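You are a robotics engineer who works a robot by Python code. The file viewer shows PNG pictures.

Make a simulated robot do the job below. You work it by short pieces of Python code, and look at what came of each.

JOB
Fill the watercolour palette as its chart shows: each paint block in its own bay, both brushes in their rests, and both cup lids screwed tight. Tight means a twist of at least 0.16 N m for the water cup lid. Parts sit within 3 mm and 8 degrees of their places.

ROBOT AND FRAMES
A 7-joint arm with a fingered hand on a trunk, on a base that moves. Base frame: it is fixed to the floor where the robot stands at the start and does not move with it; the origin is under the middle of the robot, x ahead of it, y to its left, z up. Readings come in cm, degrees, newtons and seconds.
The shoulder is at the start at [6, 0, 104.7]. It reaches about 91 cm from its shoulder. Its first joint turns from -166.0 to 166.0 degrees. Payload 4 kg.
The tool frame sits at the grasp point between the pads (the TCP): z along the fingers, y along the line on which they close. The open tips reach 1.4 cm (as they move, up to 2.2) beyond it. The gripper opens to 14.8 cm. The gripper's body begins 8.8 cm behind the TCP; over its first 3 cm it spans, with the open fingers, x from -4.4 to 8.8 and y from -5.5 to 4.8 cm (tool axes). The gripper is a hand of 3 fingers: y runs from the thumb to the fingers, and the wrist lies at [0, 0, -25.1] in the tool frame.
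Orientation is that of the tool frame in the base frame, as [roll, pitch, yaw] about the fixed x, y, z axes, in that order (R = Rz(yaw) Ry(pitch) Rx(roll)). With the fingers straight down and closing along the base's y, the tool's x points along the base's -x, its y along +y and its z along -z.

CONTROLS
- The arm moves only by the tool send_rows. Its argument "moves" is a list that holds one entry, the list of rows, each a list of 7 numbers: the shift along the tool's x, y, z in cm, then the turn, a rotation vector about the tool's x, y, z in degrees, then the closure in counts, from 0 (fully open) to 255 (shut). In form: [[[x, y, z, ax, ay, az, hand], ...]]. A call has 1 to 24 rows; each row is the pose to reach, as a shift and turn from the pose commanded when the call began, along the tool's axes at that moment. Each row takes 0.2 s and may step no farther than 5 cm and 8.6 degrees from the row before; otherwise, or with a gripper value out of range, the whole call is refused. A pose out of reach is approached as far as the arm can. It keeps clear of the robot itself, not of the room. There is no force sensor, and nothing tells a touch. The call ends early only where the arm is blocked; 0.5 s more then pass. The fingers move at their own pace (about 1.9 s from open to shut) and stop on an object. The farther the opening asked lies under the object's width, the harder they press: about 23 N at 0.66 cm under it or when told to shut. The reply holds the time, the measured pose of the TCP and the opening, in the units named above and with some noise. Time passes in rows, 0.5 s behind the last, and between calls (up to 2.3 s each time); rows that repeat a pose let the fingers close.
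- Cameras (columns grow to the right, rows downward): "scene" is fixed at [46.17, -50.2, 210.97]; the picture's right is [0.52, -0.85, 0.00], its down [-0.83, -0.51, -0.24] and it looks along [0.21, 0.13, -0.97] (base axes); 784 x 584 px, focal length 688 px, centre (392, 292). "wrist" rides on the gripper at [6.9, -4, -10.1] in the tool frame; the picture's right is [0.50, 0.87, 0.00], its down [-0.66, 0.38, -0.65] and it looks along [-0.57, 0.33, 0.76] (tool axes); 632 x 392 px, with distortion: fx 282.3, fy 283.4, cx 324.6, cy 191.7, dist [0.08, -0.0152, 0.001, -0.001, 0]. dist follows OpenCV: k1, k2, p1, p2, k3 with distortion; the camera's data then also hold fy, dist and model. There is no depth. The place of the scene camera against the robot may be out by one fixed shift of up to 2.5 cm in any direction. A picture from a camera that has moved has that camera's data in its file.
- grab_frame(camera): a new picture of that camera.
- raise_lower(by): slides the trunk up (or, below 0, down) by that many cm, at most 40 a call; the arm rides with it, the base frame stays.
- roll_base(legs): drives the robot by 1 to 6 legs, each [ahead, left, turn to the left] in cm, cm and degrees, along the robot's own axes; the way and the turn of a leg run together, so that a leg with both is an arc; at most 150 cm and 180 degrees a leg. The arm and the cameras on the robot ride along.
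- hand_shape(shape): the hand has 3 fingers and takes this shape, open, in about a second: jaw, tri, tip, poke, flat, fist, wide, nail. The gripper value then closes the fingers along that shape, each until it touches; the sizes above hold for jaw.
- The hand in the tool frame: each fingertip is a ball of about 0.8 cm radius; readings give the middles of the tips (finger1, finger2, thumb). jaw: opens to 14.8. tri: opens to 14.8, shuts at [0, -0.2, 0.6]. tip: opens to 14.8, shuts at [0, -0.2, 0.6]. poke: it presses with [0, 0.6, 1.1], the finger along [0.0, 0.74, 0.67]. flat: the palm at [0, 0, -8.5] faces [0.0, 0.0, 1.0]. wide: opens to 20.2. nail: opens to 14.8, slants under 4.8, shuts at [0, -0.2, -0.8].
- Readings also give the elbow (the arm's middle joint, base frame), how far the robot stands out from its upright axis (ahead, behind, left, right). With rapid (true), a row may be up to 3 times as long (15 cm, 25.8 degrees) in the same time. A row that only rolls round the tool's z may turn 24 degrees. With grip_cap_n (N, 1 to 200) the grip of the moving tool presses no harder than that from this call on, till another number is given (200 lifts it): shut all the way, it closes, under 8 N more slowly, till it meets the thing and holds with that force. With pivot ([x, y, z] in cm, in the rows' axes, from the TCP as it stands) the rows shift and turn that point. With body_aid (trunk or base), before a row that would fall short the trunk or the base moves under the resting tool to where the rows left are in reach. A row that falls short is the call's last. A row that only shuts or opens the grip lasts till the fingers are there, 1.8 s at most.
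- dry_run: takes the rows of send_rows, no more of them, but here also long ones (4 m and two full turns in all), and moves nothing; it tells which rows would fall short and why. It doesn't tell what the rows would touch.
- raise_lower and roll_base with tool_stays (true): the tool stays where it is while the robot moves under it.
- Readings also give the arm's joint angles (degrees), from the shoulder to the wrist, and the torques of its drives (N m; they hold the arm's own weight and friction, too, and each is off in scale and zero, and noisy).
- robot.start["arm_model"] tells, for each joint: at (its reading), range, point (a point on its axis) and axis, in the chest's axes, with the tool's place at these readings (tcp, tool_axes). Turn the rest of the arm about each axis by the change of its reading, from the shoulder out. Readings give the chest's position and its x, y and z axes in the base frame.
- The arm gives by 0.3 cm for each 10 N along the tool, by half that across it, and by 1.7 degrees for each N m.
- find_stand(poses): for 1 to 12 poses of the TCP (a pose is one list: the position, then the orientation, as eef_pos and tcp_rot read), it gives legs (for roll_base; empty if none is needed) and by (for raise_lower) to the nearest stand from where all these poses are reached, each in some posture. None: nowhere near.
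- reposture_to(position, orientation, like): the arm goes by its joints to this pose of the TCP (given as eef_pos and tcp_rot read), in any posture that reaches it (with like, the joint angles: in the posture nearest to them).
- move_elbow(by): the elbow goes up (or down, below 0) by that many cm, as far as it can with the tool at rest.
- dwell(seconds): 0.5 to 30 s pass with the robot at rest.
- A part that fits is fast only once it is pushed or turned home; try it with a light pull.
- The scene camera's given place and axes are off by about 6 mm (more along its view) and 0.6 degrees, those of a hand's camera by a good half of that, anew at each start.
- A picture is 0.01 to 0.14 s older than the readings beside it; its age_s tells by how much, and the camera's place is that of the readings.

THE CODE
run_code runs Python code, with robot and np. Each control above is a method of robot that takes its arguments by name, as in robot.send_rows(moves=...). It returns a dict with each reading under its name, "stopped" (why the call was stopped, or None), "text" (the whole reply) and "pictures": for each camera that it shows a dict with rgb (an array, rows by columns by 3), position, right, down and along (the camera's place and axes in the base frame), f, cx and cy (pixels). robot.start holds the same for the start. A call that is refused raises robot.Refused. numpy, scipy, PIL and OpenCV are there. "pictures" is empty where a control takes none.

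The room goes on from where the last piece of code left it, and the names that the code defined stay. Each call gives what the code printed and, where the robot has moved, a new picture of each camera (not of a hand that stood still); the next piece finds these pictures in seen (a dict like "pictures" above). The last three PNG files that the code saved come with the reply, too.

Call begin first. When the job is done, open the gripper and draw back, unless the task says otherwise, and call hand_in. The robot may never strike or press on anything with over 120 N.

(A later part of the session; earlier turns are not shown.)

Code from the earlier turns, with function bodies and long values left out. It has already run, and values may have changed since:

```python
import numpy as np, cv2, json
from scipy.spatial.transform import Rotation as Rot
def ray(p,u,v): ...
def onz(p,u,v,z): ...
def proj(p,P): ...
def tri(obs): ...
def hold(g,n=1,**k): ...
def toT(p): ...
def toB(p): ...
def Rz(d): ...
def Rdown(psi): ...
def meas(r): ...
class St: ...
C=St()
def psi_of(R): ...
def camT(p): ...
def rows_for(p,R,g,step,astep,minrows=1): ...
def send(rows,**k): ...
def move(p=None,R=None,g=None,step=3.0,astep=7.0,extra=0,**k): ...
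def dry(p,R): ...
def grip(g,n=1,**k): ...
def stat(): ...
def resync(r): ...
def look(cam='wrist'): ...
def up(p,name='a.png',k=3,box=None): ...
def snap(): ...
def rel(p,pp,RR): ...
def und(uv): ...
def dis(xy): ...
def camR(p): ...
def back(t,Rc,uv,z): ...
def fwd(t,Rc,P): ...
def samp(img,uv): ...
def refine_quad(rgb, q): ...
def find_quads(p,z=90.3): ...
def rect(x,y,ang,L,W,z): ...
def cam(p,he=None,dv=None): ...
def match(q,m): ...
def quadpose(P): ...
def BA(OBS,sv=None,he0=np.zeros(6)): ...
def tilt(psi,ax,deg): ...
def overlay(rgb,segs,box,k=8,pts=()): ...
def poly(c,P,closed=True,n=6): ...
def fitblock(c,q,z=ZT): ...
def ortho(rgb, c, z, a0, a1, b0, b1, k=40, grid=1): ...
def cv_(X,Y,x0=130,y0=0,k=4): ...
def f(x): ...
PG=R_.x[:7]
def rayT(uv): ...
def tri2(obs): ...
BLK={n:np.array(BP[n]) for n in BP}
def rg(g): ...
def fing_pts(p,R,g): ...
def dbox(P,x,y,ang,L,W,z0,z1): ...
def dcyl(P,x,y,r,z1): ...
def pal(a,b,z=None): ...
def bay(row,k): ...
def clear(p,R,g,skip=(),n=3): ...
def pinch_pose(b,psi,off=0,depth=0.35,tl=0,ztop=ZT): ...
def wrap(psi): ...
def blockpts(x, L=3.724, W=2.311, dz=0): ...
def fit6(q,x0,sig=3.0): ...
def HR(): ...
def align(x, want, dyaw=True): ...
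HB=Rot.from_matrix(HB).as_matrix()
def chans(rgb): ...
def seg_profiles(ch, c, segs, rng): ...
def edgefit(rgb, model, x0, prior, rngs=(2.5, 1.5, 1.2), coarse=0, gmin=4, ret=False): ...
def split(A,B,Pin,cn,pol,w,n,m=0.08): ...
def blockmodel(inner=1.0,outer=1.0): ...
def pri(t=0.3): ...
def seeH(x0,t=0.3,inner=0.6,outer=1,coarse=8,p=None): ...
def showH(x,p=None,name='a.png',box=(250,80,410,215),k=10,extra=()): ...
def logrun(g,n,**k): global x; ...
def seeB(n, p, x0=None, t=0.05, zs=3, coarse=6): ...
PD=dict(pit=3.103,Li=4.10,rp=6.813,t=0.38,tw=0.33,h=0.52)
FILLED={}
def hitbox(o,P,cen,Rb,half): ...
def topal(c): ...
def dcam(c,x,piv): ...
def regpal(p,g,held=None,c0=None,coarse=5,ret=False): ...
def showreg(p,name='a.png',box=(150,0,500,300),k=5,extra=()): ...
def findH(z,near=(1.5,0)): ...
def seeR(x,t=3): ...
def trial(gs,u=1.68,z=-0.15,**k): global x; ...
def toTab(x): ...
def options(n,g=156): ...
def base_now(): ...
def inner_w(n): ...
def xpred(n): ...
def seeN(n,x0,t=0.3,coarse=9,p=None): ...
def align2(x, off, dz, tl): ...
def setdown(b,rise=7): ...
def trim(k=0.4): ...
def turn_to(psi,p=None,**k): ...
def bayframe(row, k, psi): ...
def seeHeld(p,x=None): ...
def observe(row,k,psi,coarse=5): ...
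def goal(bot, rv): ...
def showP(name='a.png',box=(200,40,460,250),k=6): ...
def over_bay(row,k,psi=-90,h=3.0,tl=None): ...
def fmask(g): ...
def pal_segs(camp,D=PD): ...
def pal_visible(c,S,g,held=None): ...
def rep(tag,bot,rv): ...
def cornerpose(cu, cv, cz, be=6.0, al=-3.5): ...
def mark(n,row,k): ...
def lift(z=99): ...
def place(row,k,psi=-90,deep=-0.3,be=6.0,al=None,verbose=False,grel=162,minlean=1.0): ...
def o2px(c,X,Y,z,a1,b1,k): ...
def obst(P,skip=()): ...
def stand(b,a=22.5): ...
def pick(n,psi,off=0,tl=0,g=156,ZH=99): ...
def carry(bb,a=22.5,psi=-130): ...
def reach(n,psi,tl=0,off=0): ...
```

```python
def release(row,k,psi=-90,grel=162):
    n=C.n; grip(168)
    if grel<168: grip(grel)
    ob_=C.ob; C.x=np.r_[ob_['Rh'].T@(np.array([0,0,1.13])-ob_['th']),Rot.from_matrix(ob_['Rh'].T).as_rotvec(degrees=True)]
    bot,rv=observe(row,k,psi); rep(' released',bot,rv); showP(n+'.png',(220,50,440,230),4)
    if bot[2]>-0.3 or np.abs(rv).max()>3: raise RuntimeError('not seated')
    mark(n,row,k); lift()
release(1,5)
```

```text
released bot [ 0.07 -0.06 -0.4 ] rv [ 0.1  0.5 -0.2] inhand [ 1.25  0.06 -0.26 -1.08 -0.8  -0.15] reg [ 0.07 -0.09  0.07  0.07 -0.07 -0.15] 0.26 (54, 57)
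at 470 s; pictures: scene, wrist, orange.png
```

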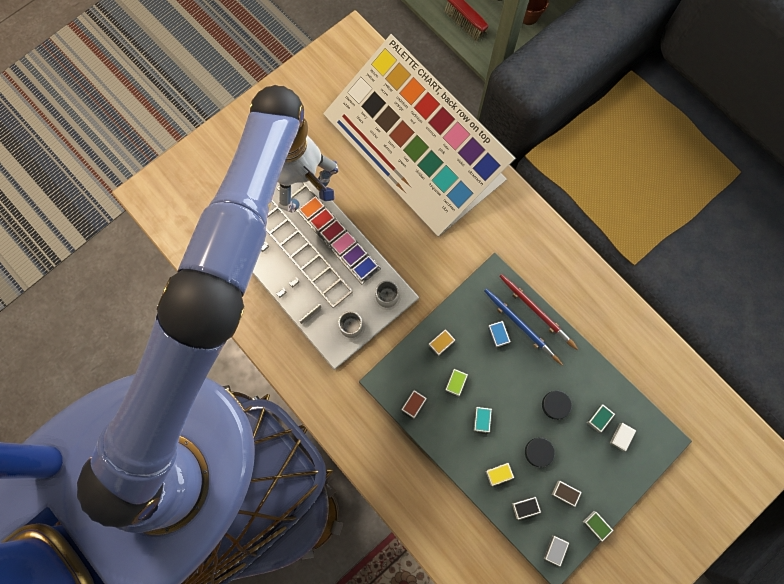

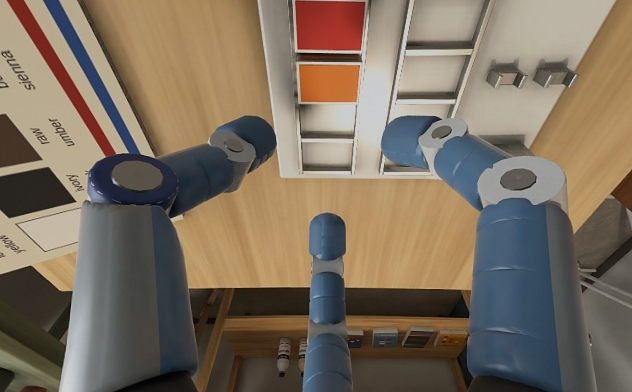

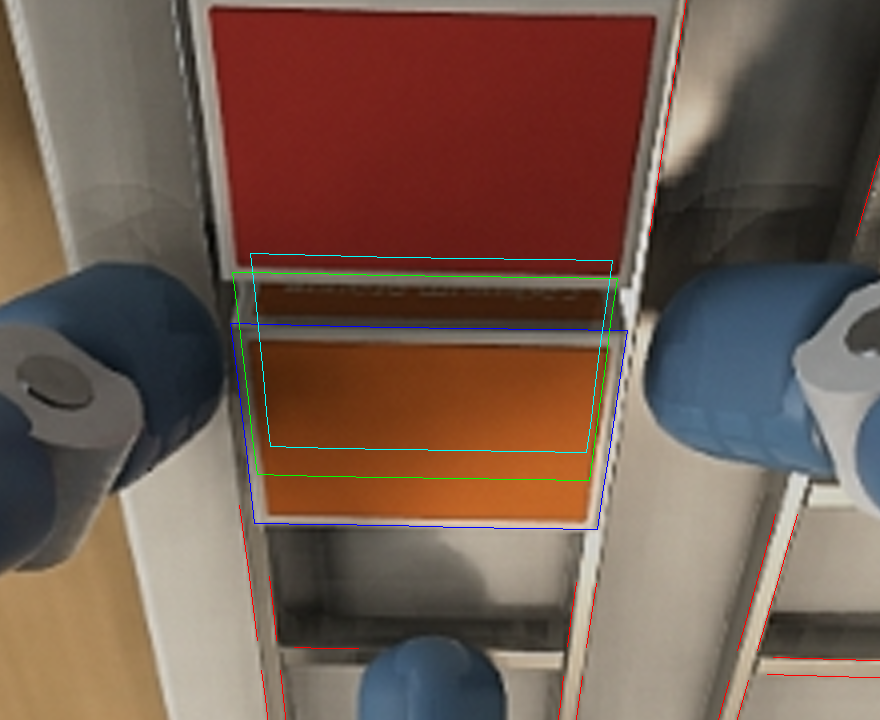

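```python
SEAT={(1,0):(-.01,-.03,.2),(1,1):(.04,.03,.1),(1,2):(.06,-.05,-.1),(1,3):(.06,-.05,.1),(1,4):(-.04,-.05,-.5),(1,5):(-.06,-.07,-.2)}
_ps0=pal_segs
def pal_segs(camp,D=PD):
    S=_ps0(camp,D)
    for (row,k),(da,db,yw) in SEAT.items():
        if FILLED.get((row,k))=='white': continue
        P=rect(row*D['rp']+da,(k+.5)*D['pit']+db,yw,3.70,2.30,1.155); cc=P.mean(0)
        for i in range(4): S+=[s_+('b',) for s_ in split(P[i],P[(i+1)%4],cc,'m',1,0.5,2,0.08)]
    return S
def release(row,k,psi=-90,grel=162):
    n=C.n; grip(168)
    if grel<168: grip(grel)
    ob_=C.ob; C.x=np.r_[ob_['Rh'].T@(np.array([0,0,1.15])-ob_['th']),Rot.from_matrix(ob_['Rh'].T).as_rotvec(degrees=True)]
    bot,rv=observe(row,k,psi); rep(' released',bot,rv); showP(n+'.png',(220,50,440,230),4)
    if bot[2]>-0.3 or np.abs(rv).max()>3: raise RuntimeError('not seated')
    d=Rz(psi)@bot; SEAT[row,k]=(d[0],d[1],rv[2]); mark(n,row,k); lift()
def place(row,k,psi=-90,deep=-0.26,be=6.0,al=None,verbose=False,grel=162,minlean=1.0,alend=0):
    n=C.n; al=(-3.5 if psi==-90 else 3.5) if al is None else al; sv=1 if al<0 else -1
    def ob(tag):
        bot,rv=observe(row,k,psi)
        if verbose or tag in('dip','slide','level','deep'): rep(' '+tag,bot,rv)
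        return bot,rv
    over_bay(row,k,psi,2.2); ob('h2')
    move(*goal(*cornerpose(-.08,-.08,0.6,be,al)),step=0.8); ob('h.6')
    for it in range(3):
        tg=cornerpose(-.08,-.08,0.18,be,al); move(*goal(*tg),step=0.4); bot,rv=ob('h.2')
        if np.abs(bot-tg[0])[:2].max()<0.09 and abs(rv[2])<0.7: break
    move(*goal(*cornerpose(-.08,-.08,-0.12,be,al)),step=0.25); ob('dip')
    move(*goal(*cornerpose(.055,.055,-0.17,be,al)),step=0.15); ob('slide')
    ry=lambda: min(max(1.0,C.x[4]+minlean),7)
    move(*goal([0.04,0.035*sv,-0.15],[alend,ry(),0]),step=0.15,astep=2); bot,rv=ob('level')
    if bot[2]>-0.04 or np.abs(bot[:2]).max()>0.13 or abs(rv[0]-alend)>2.5 or not -5<rv[1]<12: showP(); raise RuntimeError('not in')
    if deep<-0.2 and bot[2]>deep+0.08 and rv[1]<6: move(*goal([0.01,0,deep+0.02*ry()],[alend,ry(),0]),step=0.15,astep=2); bot,rv=ob('deep')
    release(row,k,psi,grel)
pick('ochre',-90); place(1,6); stat()
```

```text
ochre seen [ 79.41 -22.91   0.43] 90.68 moved [-0.1 -0.   0. ]
 before grip [ 1.7   0.1  -0.23  0.14  0.04  0.19]
 held [ 1.59 -0.08 -0.32  1.24  0.83  0.34] 4.38
 dip bot [-0.   -0.04  0.15] rv [-3.4  6.  -0.4] inhand [ 1.62 -0.08 -0.31  0.81  1.28  0.98] reg [ 0.02 -0.07 -0.09 -0.13 -0.14 -0.09] 0.35 (40, 41)
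 slide bot [0.05 0.05 0.12] rv [-3.4  6.   0.1] inhand [ 1.62 -0.08 -0.32  0.81  1.3   0.97] reg [ 0.   -0.03  0.02 -0.13 -0.16  0.02] 0.36 (42, 43)
 level bot [-0.03  0.01 -0.1 ] rv [-0.7  1.4  0.1] inhand [ 1.61 -0.08 -0.32  0.46  0.59  0.97] reg [ 0.13 -0.12  0.03 -0.1  -0.01 -0.05] 0.42 (42, 42)
 deep bot [ 0.01  0.05 -0.28] rv [0.2 2.1 0.1] inhand [ 1.62 -0.08 -0.32  0.67  1.35  0.95] reg [-0.06 -0.02 -0.03 -0.1  -0.05 -0.08] 0.39 (39, 39)
 released bot [ 0.08  0.05 -0.37] rv [ 0.2  0.  -0.2] inhand [ 1.63 -0.07 -0.43  0.67 -0.76  0.61] reg [-0.06 -0.04 -0.01 -0.07 -0.12 -0.03] 0.32 (45, 46)
t 493.7 cmd [78.41 16.57 99.1 ] -91.4 meas [78.42 16.44 99.25] -91.5 zaxis [-0.001  0.002 -1.   ] open 5.25 q [-10.3, 46.9, 31.3, 69.8, -23.8, 69.6, -106.4]
at 494 s; pictures: scene, wrist, ochre.png
```

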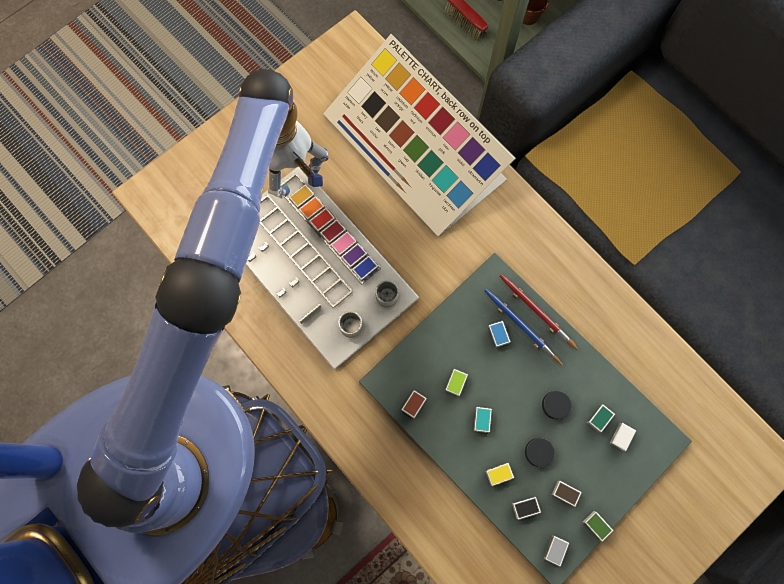

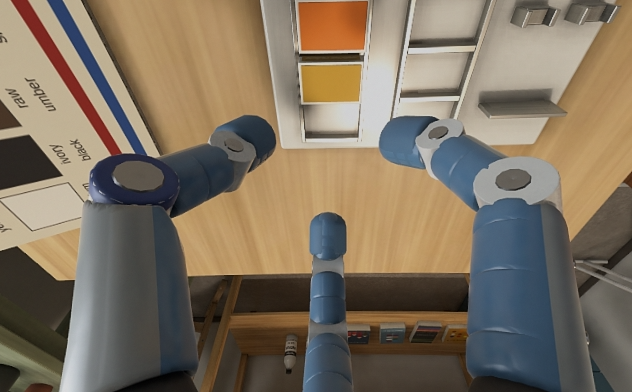

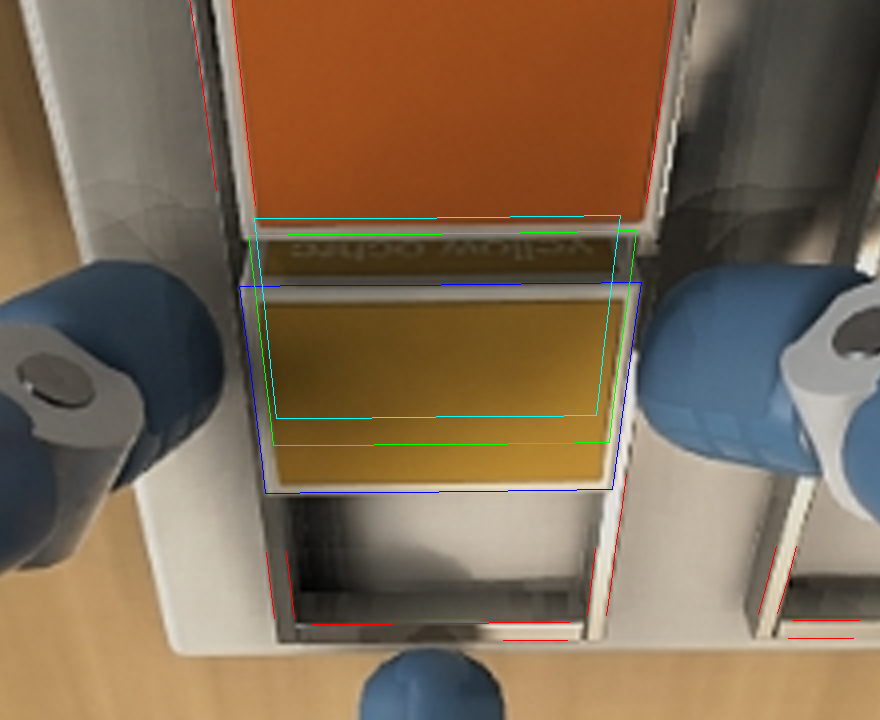

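```python
c=C.ob['c']; ch=chans(C.img['rgb']); ZP=-0.52
def best_off(mk,rng):
    sc=[]
    for o in rng:
        ss,pr=seg_profiles(ch,c,mk(o),1); sc.append(np.mean([np.interp(0,ss,g) for m,n,g in pr]))
    k=int(np.argmax(sc)); return round(float(rng[k]),3),round(float(sc[k]),1)
print(back(*c,[cv_(172,652,220,50,4),cv_(700,655,220,50,4),cv_(20,0,220,50,4)],ZP).round(2))
EB=best_off(lambda o:split(np.array([3,o,ZP]),np.array([9,o,ZP]),np.array([6,20,ZP]),'m',-1,1,4),np.arange(25,27,0.01))
EA=best_off(lambda o:split(np.array([o,17,ZP]),np.array([o,20,ZP]),np.array([6,18,ZP]),'m',-1,1,2),np.arange(10,12,0.01))
print(EB,EA)
_ps1=pal_segs
def pal_segs(camp,D=PD):
    S=_ps1(camp,D)
    if camp[1]<EB[0]-3: S+=[s_+('e',) for s_ in split(np.array([-8,EB[0],ZP]),np.array([10.4,EB[0],ZP]),np.array([1,20,ZP]),'m',-1,0.6,16,0)]
    if camp[0]<EA[0]-1: S+=[s_+('e',) for s_ in split(np.array([EA[0],0,ZP]),np.array([EA[0],25,ZP]),np.array([6,12.5,ZP]),'m',-1,0.5,16,0)]
    return S
assert reach('lemon',-112)
pick('lemon',-112); place(1,7); stat()
```

```text
[[10.87 25.7  -0.52]
 [ 2.85 25.88 -0.52]
 [10.88 16.68 -0.52]]
(25.7, 17.2) (10.89, 50.4)
lemon every row is in reach
lemon seen [ 71.65 -46.36 -21.62] 90.54 moved [-0.  -0.   0.2]
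 before grip [ 1.59 -0.11 -0.14  0.18 -0.19 -0.12]
 held [ 1.37 -0.02 -0.13  0.24 -2.4  -1.63] 4.53
 dip bot [-0.08 -0.13  0.17] rv [-2.2  3.2  0.6] inhand [ 1.37 -0.04 -0.14  0.42 -6.47 -1.11] reg [ 0.11 -0.01 -0.1  -0.17 -0.05  0.08] 0.21 (38, 42)
 slide bot [0.02 0.03 0.02] rv [-4.   6.9  0.3] inhand [ 1.39 -0.01 -0.17 -0.21 -5.53 -0.85] reg [-0.06  0.01 -0.03 -0.17  0.01  0.15] 0.24 (40, 42)
 level bot [ 0.08  0.05 -0.12] rv [0.4 3.3 0.3] inhand [ 1.37 -0.06 -0.18  0.3  -3.39 -0.42] reg [ 0.1   0.02  0.02 -0.04 -0.05  0.07] 0.23 (34, 37)
 deep bot [-0.   -0.02 -0.3 ] rv [-1.7  0.3  0.3] inhand [ 1.42  0.03 -0.21 -1.68 -3.99  0.05] reg [ 0.06 -0.05 -0.06 -0.09 -0.03  0.09] 0.27 (33, 38)
 released bot [ 0.04  0.04 -0.36] rv [-0.3  0.1  0.3] inhand [ 1.47  0.05 -0.24 -0.3  -4.22  0.06] reg [ 0.06 -0.06 -0.07 -0.12 -0.06  0.07] 0.26 (31, 37)
t 523.2 cmd [78.27 19.51 99.12] -90.2 meas [78.14 19.43 99.31] -90.3 zaxis [ 0.001  0.005 -1.   ] open 5.43 q [-13.6, 48.7, 31.7, 66.2, -24.4, 71.2, -105.4]
at 523 s; pictures: scene, wrist, lemon.png
```

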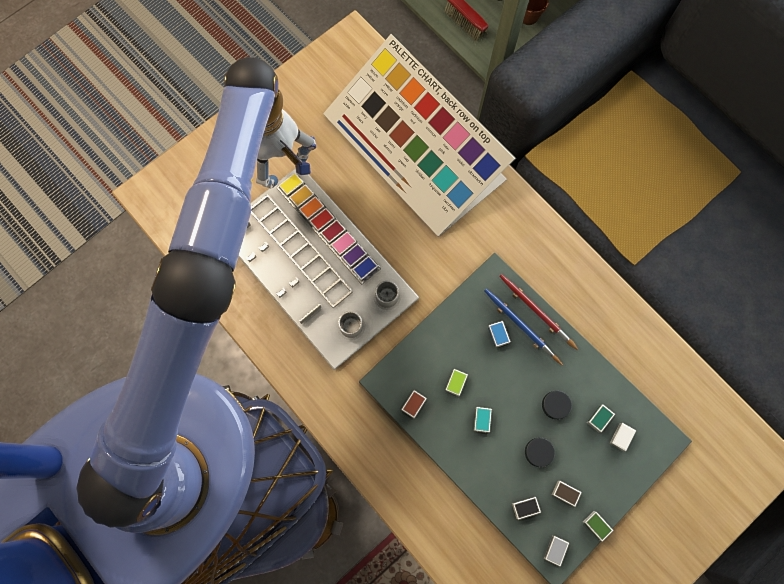

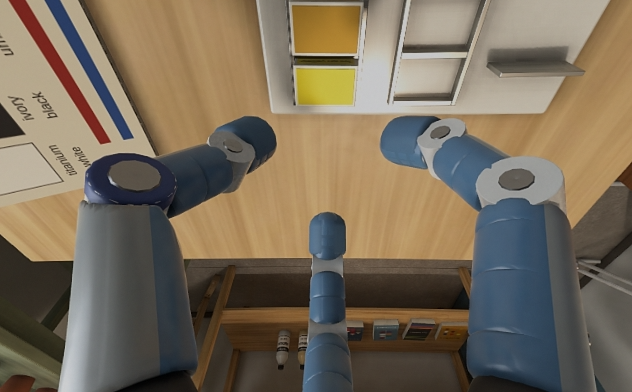

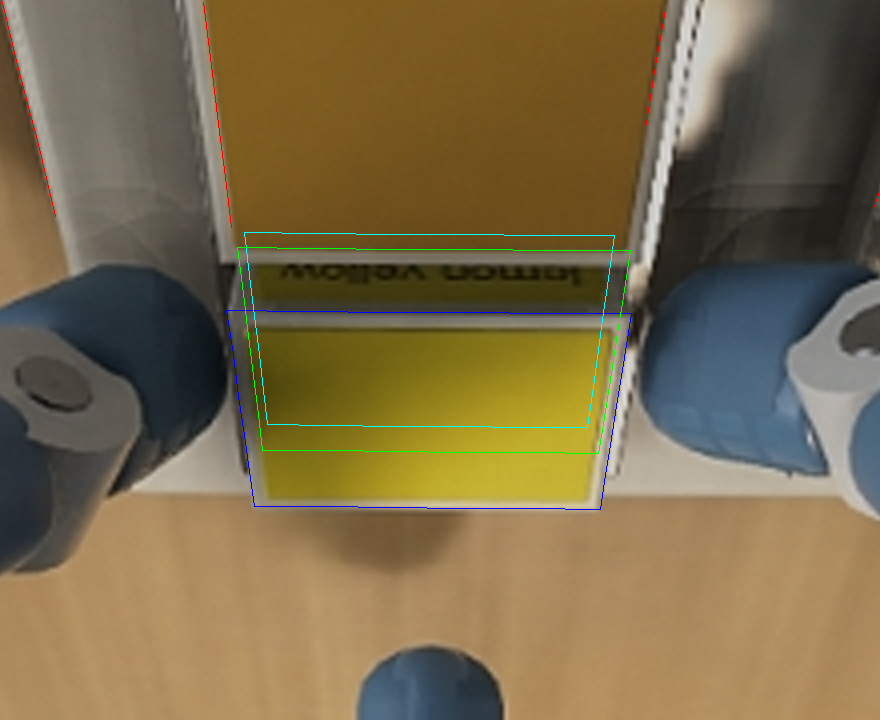

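```python
carry(-24,22.5,-200)
assert reach('cerulean',-383,0,-0.35)
pick('cerulean',-383,off=-0.35)
turn_to(-270,[80,-26,99],step=4); C.x=seeHeld(look()); print(C.x.round(2))
print(clear(*pinch_pose([82,-22.5,0],-270,-0.35,0.43),156))
setdown([82,-22.5,0]); print(options('cerulean')[:2])
```

```text
base [ 23. -24.] 0.4
cerulean would fall short: row 1 (row 1: joint 7 at its end (1 is at the shoulder); short by 0.8 cm and 11.0 degrees; another posture of the arm reaches the last pose; w
Traceback (most recent call last):
  File "code56", line 3, in <module>
    assert reach('cerulean',-383,0,-0.35)
           ~~~~~^^^^^^^^^^^^^^^^^^^^^^^^^
AssertionError
at 528 s; pictures: scene, wrist
```

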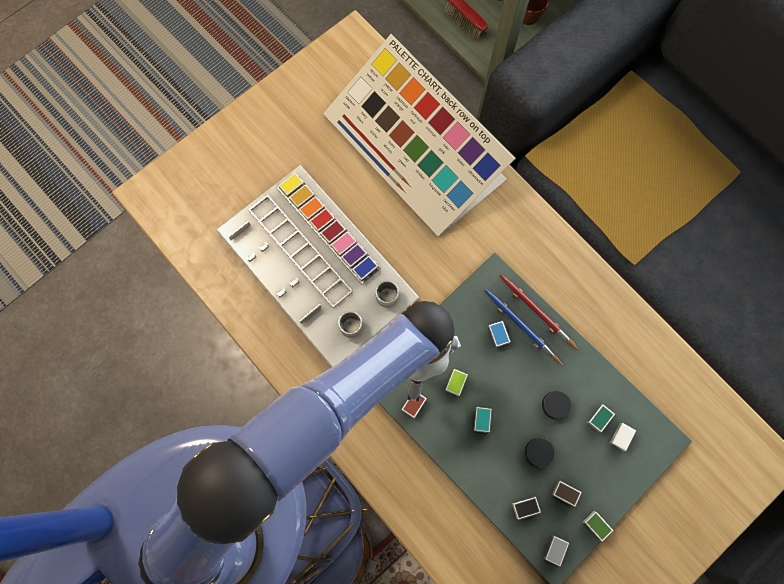

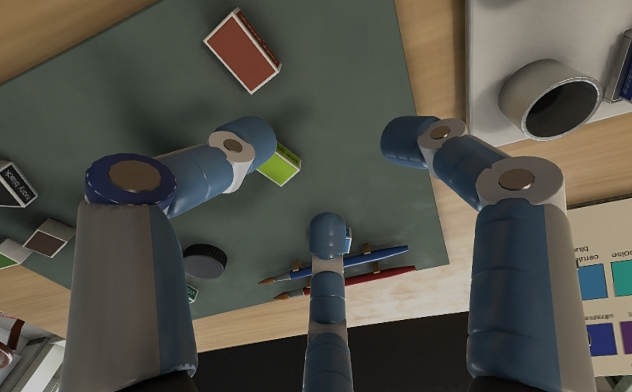

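```python
turn_to(-300,[78,-27,100])
assert reach('cerulean',-383,0,-0.35)
pick('cerulean',-383,off=-0.35)
turn_to(-270,[80,-26,99],step=4); C.x=seeHeld(look()); print(C.x.round(2))
cl=clear(*pinch_pose([82,-22.5,0],-270,-0.35,0.43),156); print(cl); assert cl[0][0]>0.2
setdown([82,-22.5,0]); print(options('cerulean')[:2])
```

```text
cerulean every row is in reach
cerulean seen [ 88.22 -28.49  66.79] 90.63 moved [0.1 0.1 0.1]
 before grip [ 2.08 -0.04 -0.18  0.13 -0.03  0.05]
 held [ 1.96 -0.06 -0.27  0.22  5.05 -1.14] 4.44
[ 2.   -0.04 -0.27 -0.46  7.52 -0.43]
[(0.34, 'mat'), (2.43, 'lime'), (3.98, 'brush0')]
cerulean down at [ 81.95 -22.51  -0.23] 90.64
[(0.35, -90, 0, 0, (3.62, 'cup1')), (0.35, -270, 0, 0, (2.44, 'lime'))]
at 552 s; pictures: scene, wrist
```

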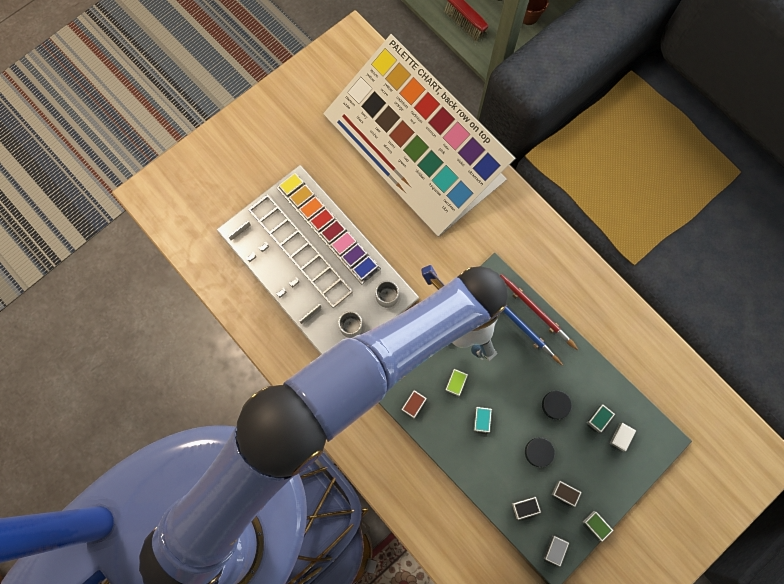

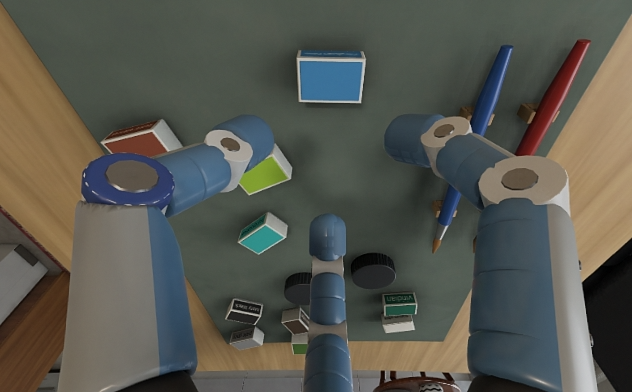

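```python
def goal_clear(bot,rv,row,k,psi,g):
    ob=C.ob; Rk=Rot.from_rotvec(rv,degrees=True).as_matrix(); dR=Rk@ob['Rk'].T
    Rh=dR@ob['Rh']; th=np.array(bot,float)+dR@(ob['th']-ob['bot']); W=Rz(psi+PG[2])
    return [c for c in clear(bay(row,k)+W@th,W@Rh@HB.T,g,(),6) if c[1]!='mat'][:3]
pick('cerulean',-270,off=0.62)
over_bay(0,0,-90,2.2,tl=6); bot,rv=observe(0,0,-90); rep('h2',bot,rv)
print(goal_clear(*cornerpose(-.08,-.08,-.12,5),0,0,-90,173),goal_clear(*cornerpose(.055,.055,-.17,5),0,0,-90,173),goal_clear([.04,.035,-.15],[-1,1,0],0,0,-90,162),sep='\n'); showP(box=(200,30,540,250),k=5)
```

```text
cerulean seen [ 81.97 -22.65  -0.01] 90.73 moved [ 0.  -0.1  0.2]
 before grip [ 1.07  0.01 -0.18 -0.12  0.16  0.01]
 held [ 0.92 -0.04 -0.32  0.76 -2.89 -1.49] 4.42
h2 bot [-0.06  0.25  2.22] rv [ 0.4 -6.3 -1.2] inhand [  0.79  -0.04  -0.45   0.58 -12.29  -1.13] reg [ 0.16 -0.09  0.04 -0.04  0.16  0.01] 0.2 (68, 71)
[(0.34, 'cup1'), (0.36, 'row0'), (0.36, 'ultra')]
[(0.16, 'cup1'), (0.29, 'ultra'), (0.36, 'row0')]
[(0.25, 'ultra'), (0.39, 'row0'), (0.46, 'stop0')]
at 569 s; pictures: scene, wrist, a.png
```

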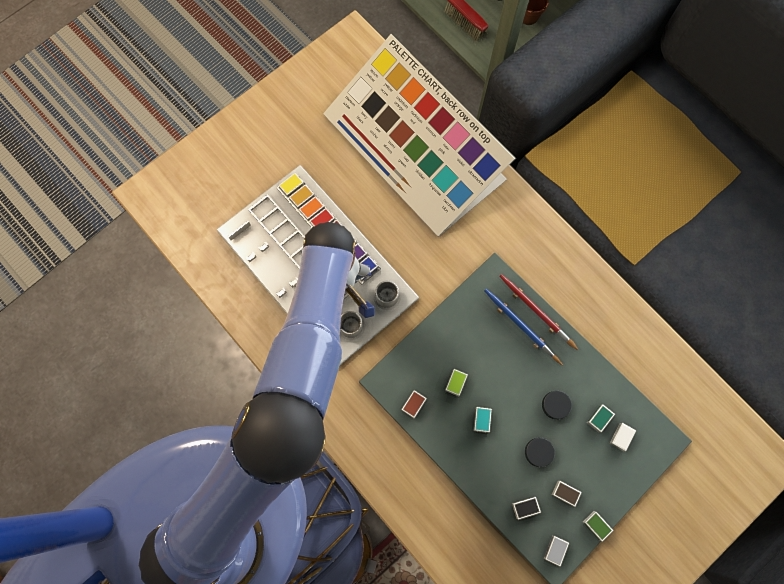

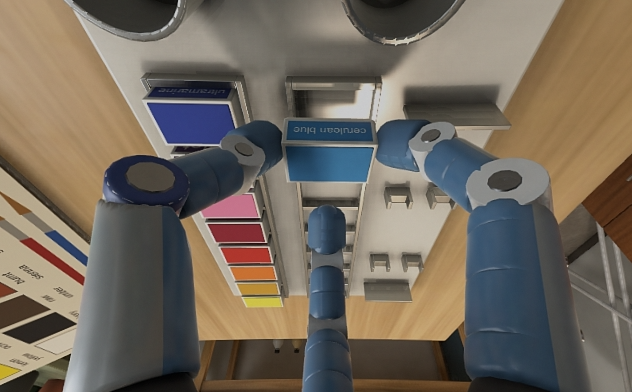

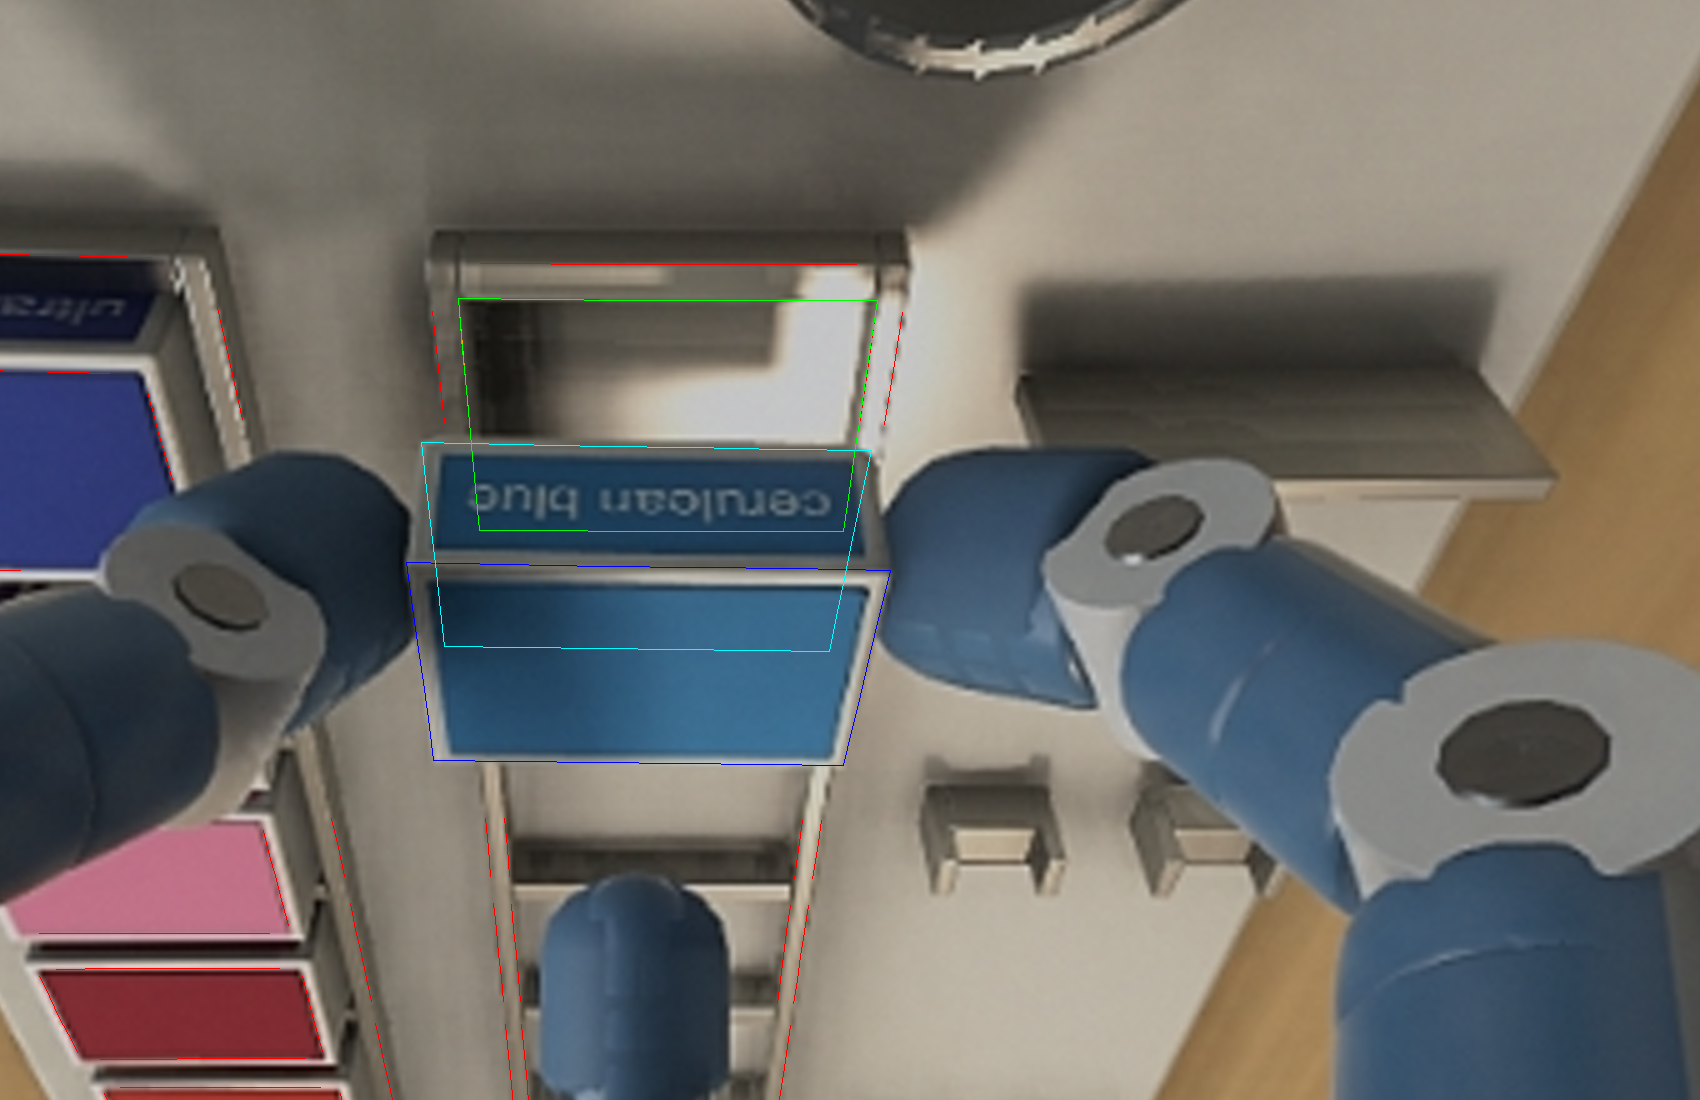

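```python
def cornerpose(cu,cv,cz,be=6.0,al=-3.5):
    rv=np.array([al,be,0.]); sv=1 if al<0 else -1; su=1 if be>0 else -1; cn=np.array([1.3*su,2.0*sv,0])
    return cn+[cu*su,cv*sv,cz]-Rot.from_rotvec(rv,degrees=True).apply(cn),rv
be=-5.5
print(goal_clear(*cornerpose(-.08,-.08,-.12,be),0,0,-90,173),goal_clear(*cornerpose(.055,.055,-.17,be),0,0,-90,173),goal_clear([-.04,.035,-.17],[-1.5,-2,0],0,0,-90,162),sep='\n')
def stepto(tag,tg,row,k,psi=-90,**kw):
    move(*goal(*tg),**kw); bot,rv=observe(row,k,psi); rep(' '+tag,bot,rv); return bot,rv
stepto('h.6',cornerpose(-.08,-.08,0.6,be),0,0,step=0.8)
for it in range(3):
    tg=cornerpose(-.08,-.08,0.18,be); bot,rv=stepto('h.2',tg,0,0,step=0.4)
    if np.abs(bot-tg[0])[:2].max()<0.09 and abs(rv[2])<0.7: break
stepto('dip',cornerpose(-.08,-.08,-0.12,be),0,0,step=0.25)
stepto('slide',cornerpose(.045,.055,-0.17,be),0,0,step=0.15)
stepto('level',([-.03,.035,-.16],[-1.5,-2,0]),0,0,step=0.15,astep=2); showP()
```

```text
[(0.43, 'stop0'), (0.48, 'row0'), (0.53, 'ultra')]
[(0.41, 'ultra'), (0.44, 'stop0'), (0.49, 'row0')]
[(0.22, 'ultra'), (0.35, 'stop0'), (0.4, 'row0')]
 h.6 bot [ 0.19 -0.05  0.88] rv [-3.1 -5.7  0.1] inhand [  0.8   -0.04  -0.45   0.78 -12.89  -1.15] reg [ 0.15 -0.13 -0.05 -0.06  0.04  0.12] 0.2 (67, 69)
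 h.2 bot [ 0.11 -0.08  0.41] rv [-3.4 -6.3  0.1] inhand [  0.79  -0.04  -0.46   0.74 -13.01  -1.09] reg [ 0.08  0.   -0.02 -0.27  0.06  0.08] 0.2 (67, 68)
 dip bot [ 0.02 -0.14  0.1 ] rv [-3.9 -6.  -0.6] inhand [  0.67   0.01  -0.41   0.64 -13.53  -1.87] reg [ 0.08 -0.06  0.03 -0.28  0.1   0.06] 0.23 (62, 65)
 slide bot [ 0.03  0.04 -0.01] rv [-4.4 -6.3  0.3] inhand [  0.8   -0.06  -0.5   -0.49 -14.48  -1.63] reg [-0.02 -0.02 -0.09 -0.21  0.03  0.14] 0.26 (66, 68)
 level bot [ 0.05 -0.03 -0.17] rv [-2.4 -5.1  0.3] inhand [  0.78  -0.04  -0.52  -1.18 -17.65  -1.31] reg [ 0.05 -0.05 -0.   -0.14 -0.01 -0.03] 0.24 (64, 68)
at 573 s; pictures: scene, wrist, a.png
```

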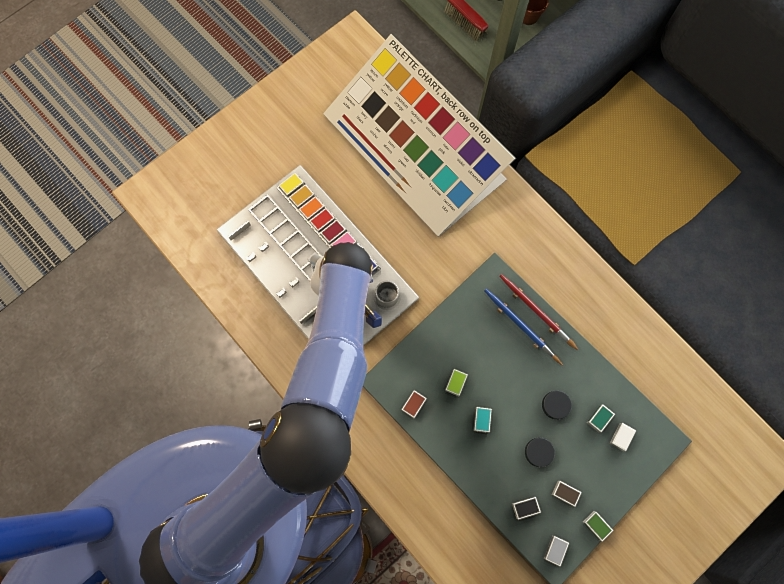

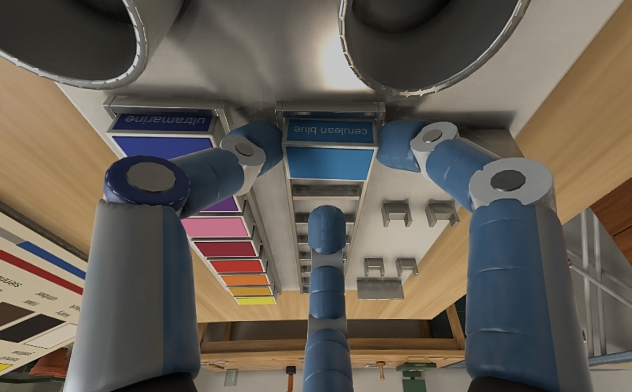

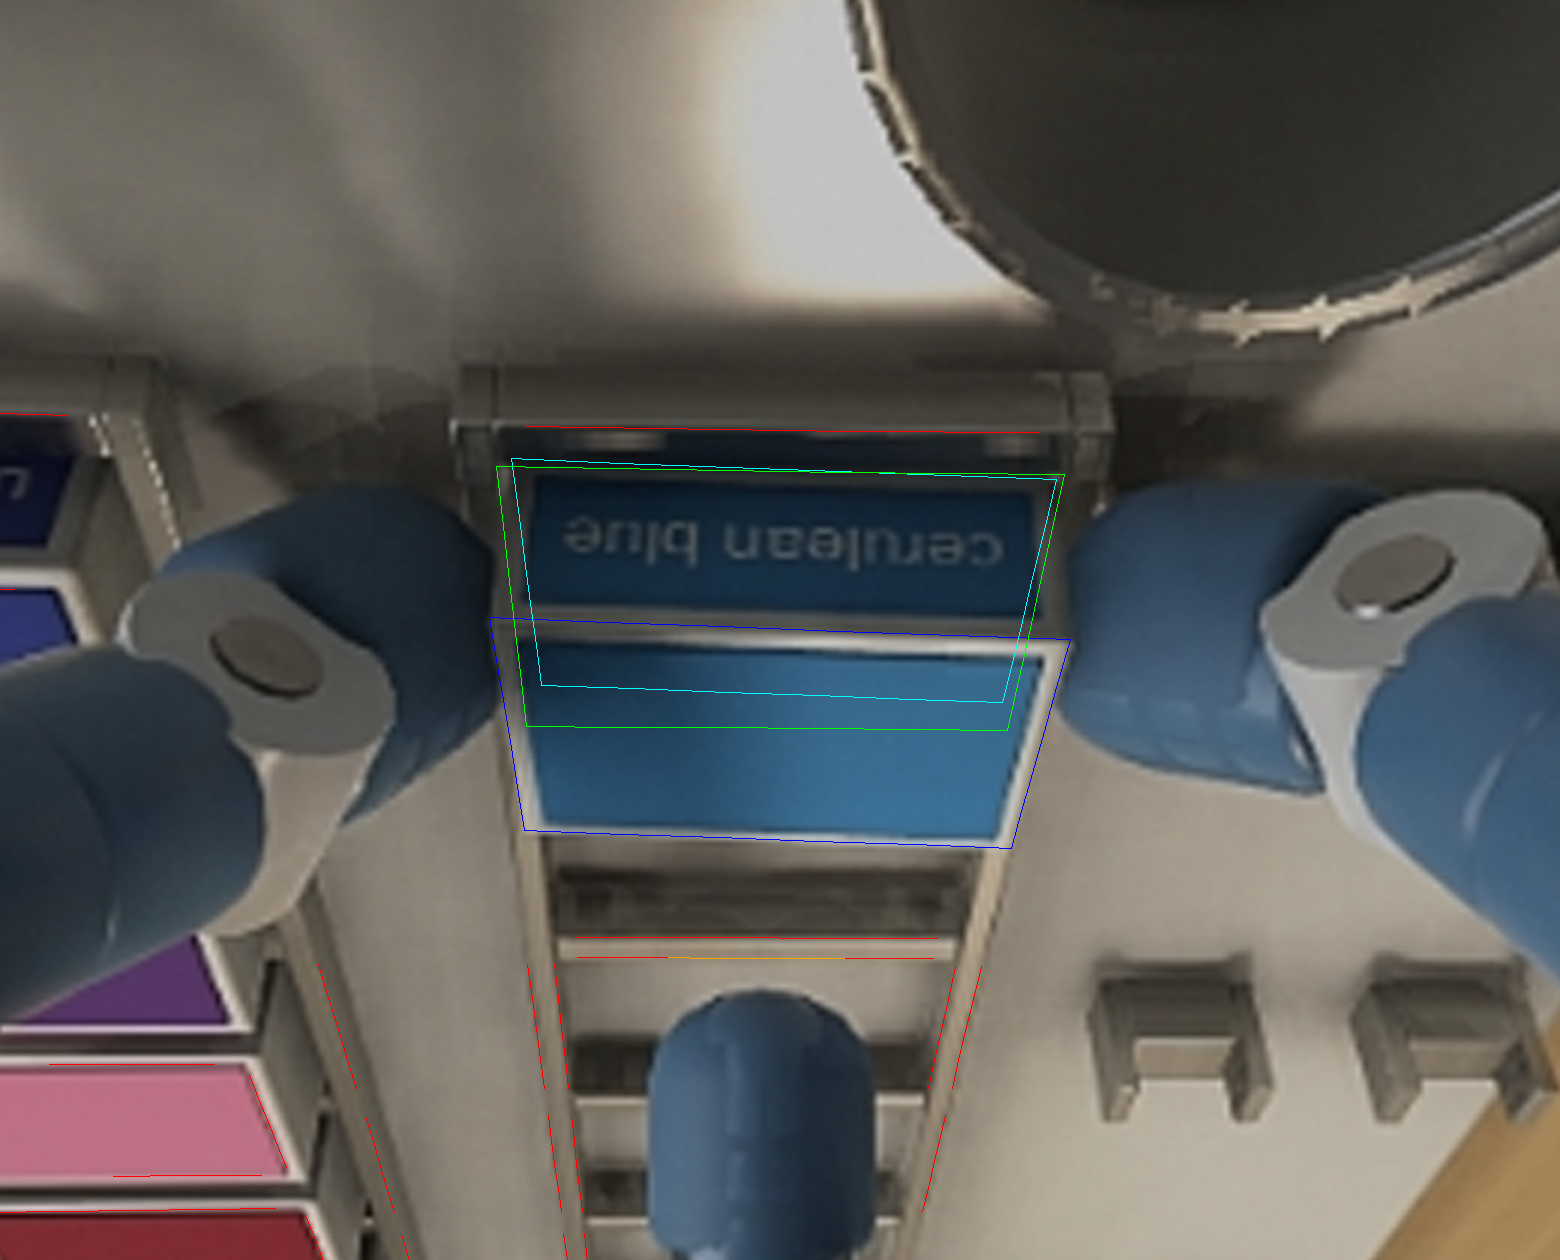

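```python
release(0,0)
```

```text
released bot [ 0.01  0.04 -0.38] rv [0.2 0.8 0.5] inhand [  0.98  -0.05  -0.66   1.41 -11.86  -0.65] reg [ 0.05 -0.03 -0.02 -0.04 -0.05 -0.03] 0.25 (61, 66)
at 576 s; pictures: scene, wrist, cerulean.png
```

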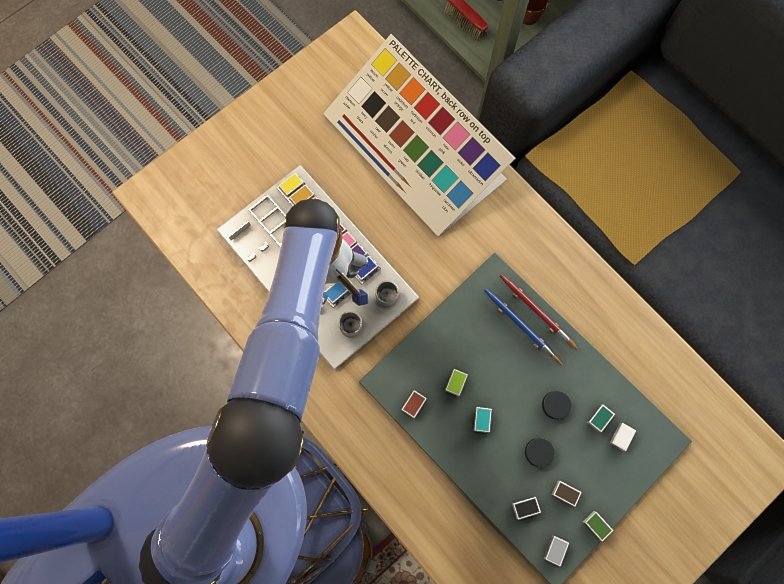

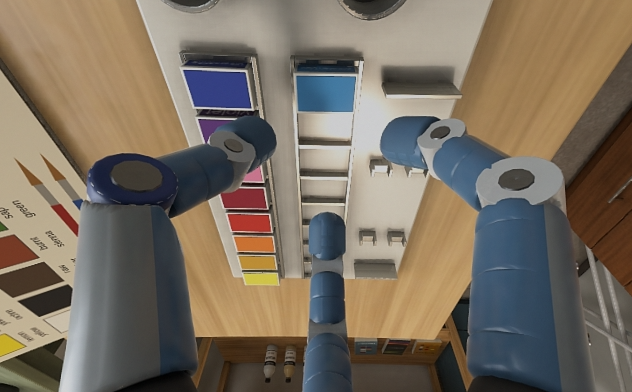

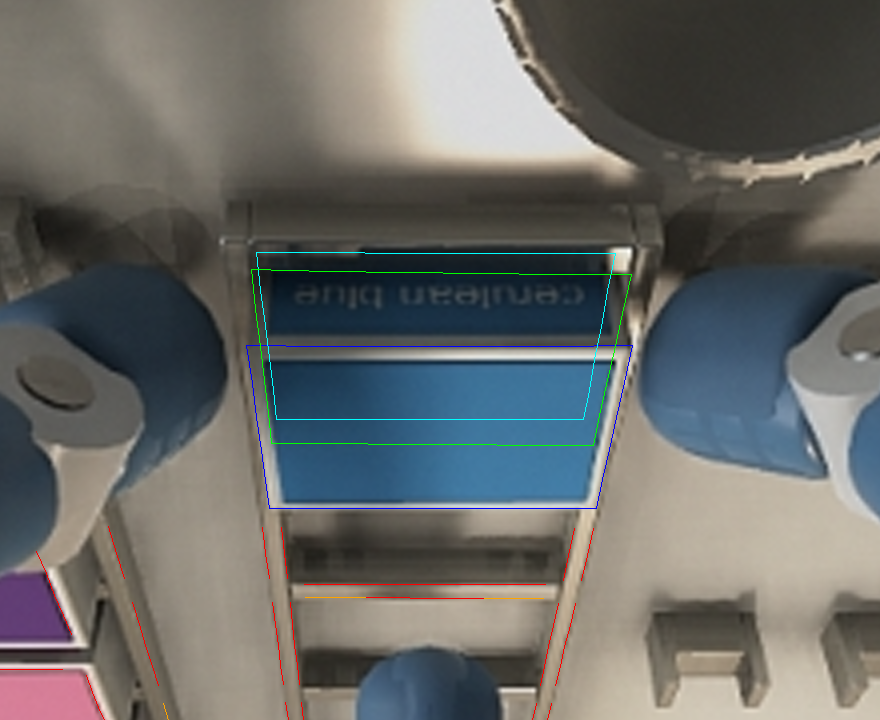

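```python
def place(row,k,psi=-90,deep=-0.26,be=6.0,al=None,verbose=False,grel=162,minlean=1.0,alend=0,minclear=0.05):
    n=C.n; al=(-3.5 if psi==-90 else 3.5) if al is None else al; sv=1 if al<0 else -1; su=1 if be>0 else -1
    def ob(tag):
        bot,rv=observe(row,k,psi)
        if verbose or tag in('dip','slide','level','deep'): rep(' '+tag,bot,rv)
        return bot,rv
    ry=(lambda: min(max(1.0,C.x[4]+minlean),7)) if be>0 else (lambda: -2.0)
    over_bay(row,k,psi,2.2); ob('h2')
    cl=[goal_clear(*cornerpose(.055,.055,-.17,be,al),row,k,psi,173)[:2],goal_clear([0,0,min(deep,-.15)],[alend,ry(),0],row,k,psi,grel)[:2]]; print(' room',cl,C.x.round(2))
    if min([c[0] for l in cl for c in l if not c[1].startswith('row')]+[9])<minclear: raise RuntimeError('little room')
    move(*goal(*cornerpose(-.08,-.08,0.6,be,al)),step=0.8); ob('h.6')
    for it in range(3):
        tg=cornerpose(-.08,-.08,0.18,be,al); move(*goal(*tg),step=0.4); bot,rv=ob('h.2')
        if np.abs(bot-tg[0])[:2].max()<0.09 and abs(rv[2])<0.7: break
    move(*goal(*cornerpose(-.08,-.08,-0.12,be,al)),step=0.25); ob('dip')
    move(*goal(*cornerpose(.055,.055,-0.17,be,al)),step=0.15); ob('slide')
    move(*goal([0.035*su,0.035*sv,-0.15],[alend,ry(),0]),step=0.15,astep=2); bot,rv=ob('level')
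    if bot[2]>-0.04 or np.abs(bot[:2]).max()>0.13 or abs(rv[0]-alend)>2.5 or not -7<rv[1]<12: showP(); raise RuntimeError('not in')
    if deep<-0.2 and bot[2]>deep+0.08 and rv[1]<6: move(*goal([0.01,0,deep+0.02*abs(ry())],[alend,ry(),0]),step=0.15,astep=2); bot,rv=ob('deep')
    release(row,k,psi,grel)
pick('turq',-228); place(0,1,al=3.0); print(options('viridian'))
```

```text
turq seen [ 75.59 -37.66  41.63] 90.54 moved [-0.   0.  -0.2]
 before grip [ 1.68  0.05 -0.13 -0.03  0.42  0.18]
 held [ 1.51 -0.08 -0.25 -0.18 -0.19  0.1 ] 4.37
 room [[(0.36, 'row0'), (0.92, 'cerulean')], [(0.24, 'row0'), (0.39, 'violet')]] [ 1.51 -0.08 -0.26 -0.62 -0.03 -0.08]
 dip bot [-0.12  0.09  0.07] rv [3.1 4.6 0.5] inhand [ 1.54 -0.08 -0.22 -0.64 -2.06  0.38] reg [ 0.02 -0.14 -0.08 -0.13  0.01 -0.01] 0.18 (94, 98)
 slide bot [-0.06  0.11  0.08] rv [ 3.1  4.7 -0.8] inhand [ 1.48 -0.08 -0.24 -0.82 -2.95 -0.35] reg [ 0.06  0.03  0.09 -0.07 -0.01  0.11] 0.19 (91, 94)
 level bot [ 0.   -0.06 -0.13] rv [0.1 2.9 0.3] inhand [ 1.5  -0.01 -0.26 -0.64 -1.56 -0.13] reg [ 0.25  0.01  0.03 -0.08  0.11 -0.03] 0.21 (81, 85)
 deep bot [ 0.04 -0.03 -0.3 ] rv [0.4 0.7 0.1] inhand [ 1.54  0.03 -0.25 -0.25 -1.51 -0.06] reg [ 0.05 -0.11  0.   -0.07  0.02 -0.  ] 0.18 (87, 90)
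 released bot [ 0.05 -0.04 -0.4 ] rv [ 0.2  0.3 -0. ] inhand [ 1.53  0.07 -0.37 -0.48 -1.96 -0.16] reg [ 0.04 -0.11  0.01 -0.07  0.   -0.01] 0.2 (81, 84)
[(0.25, -82, 8, 0, (0.33, 'lidA')), (0.21, -82, 14, 0, (0.55, 'lidA')), (0.21, -82, 8, 0.3, (0.45, 'lidA')), (0.15, -82, 14, 0.3, (0.71, 'lidA'))]
at 602 s; pictures: scene, wrist, turq.png
```

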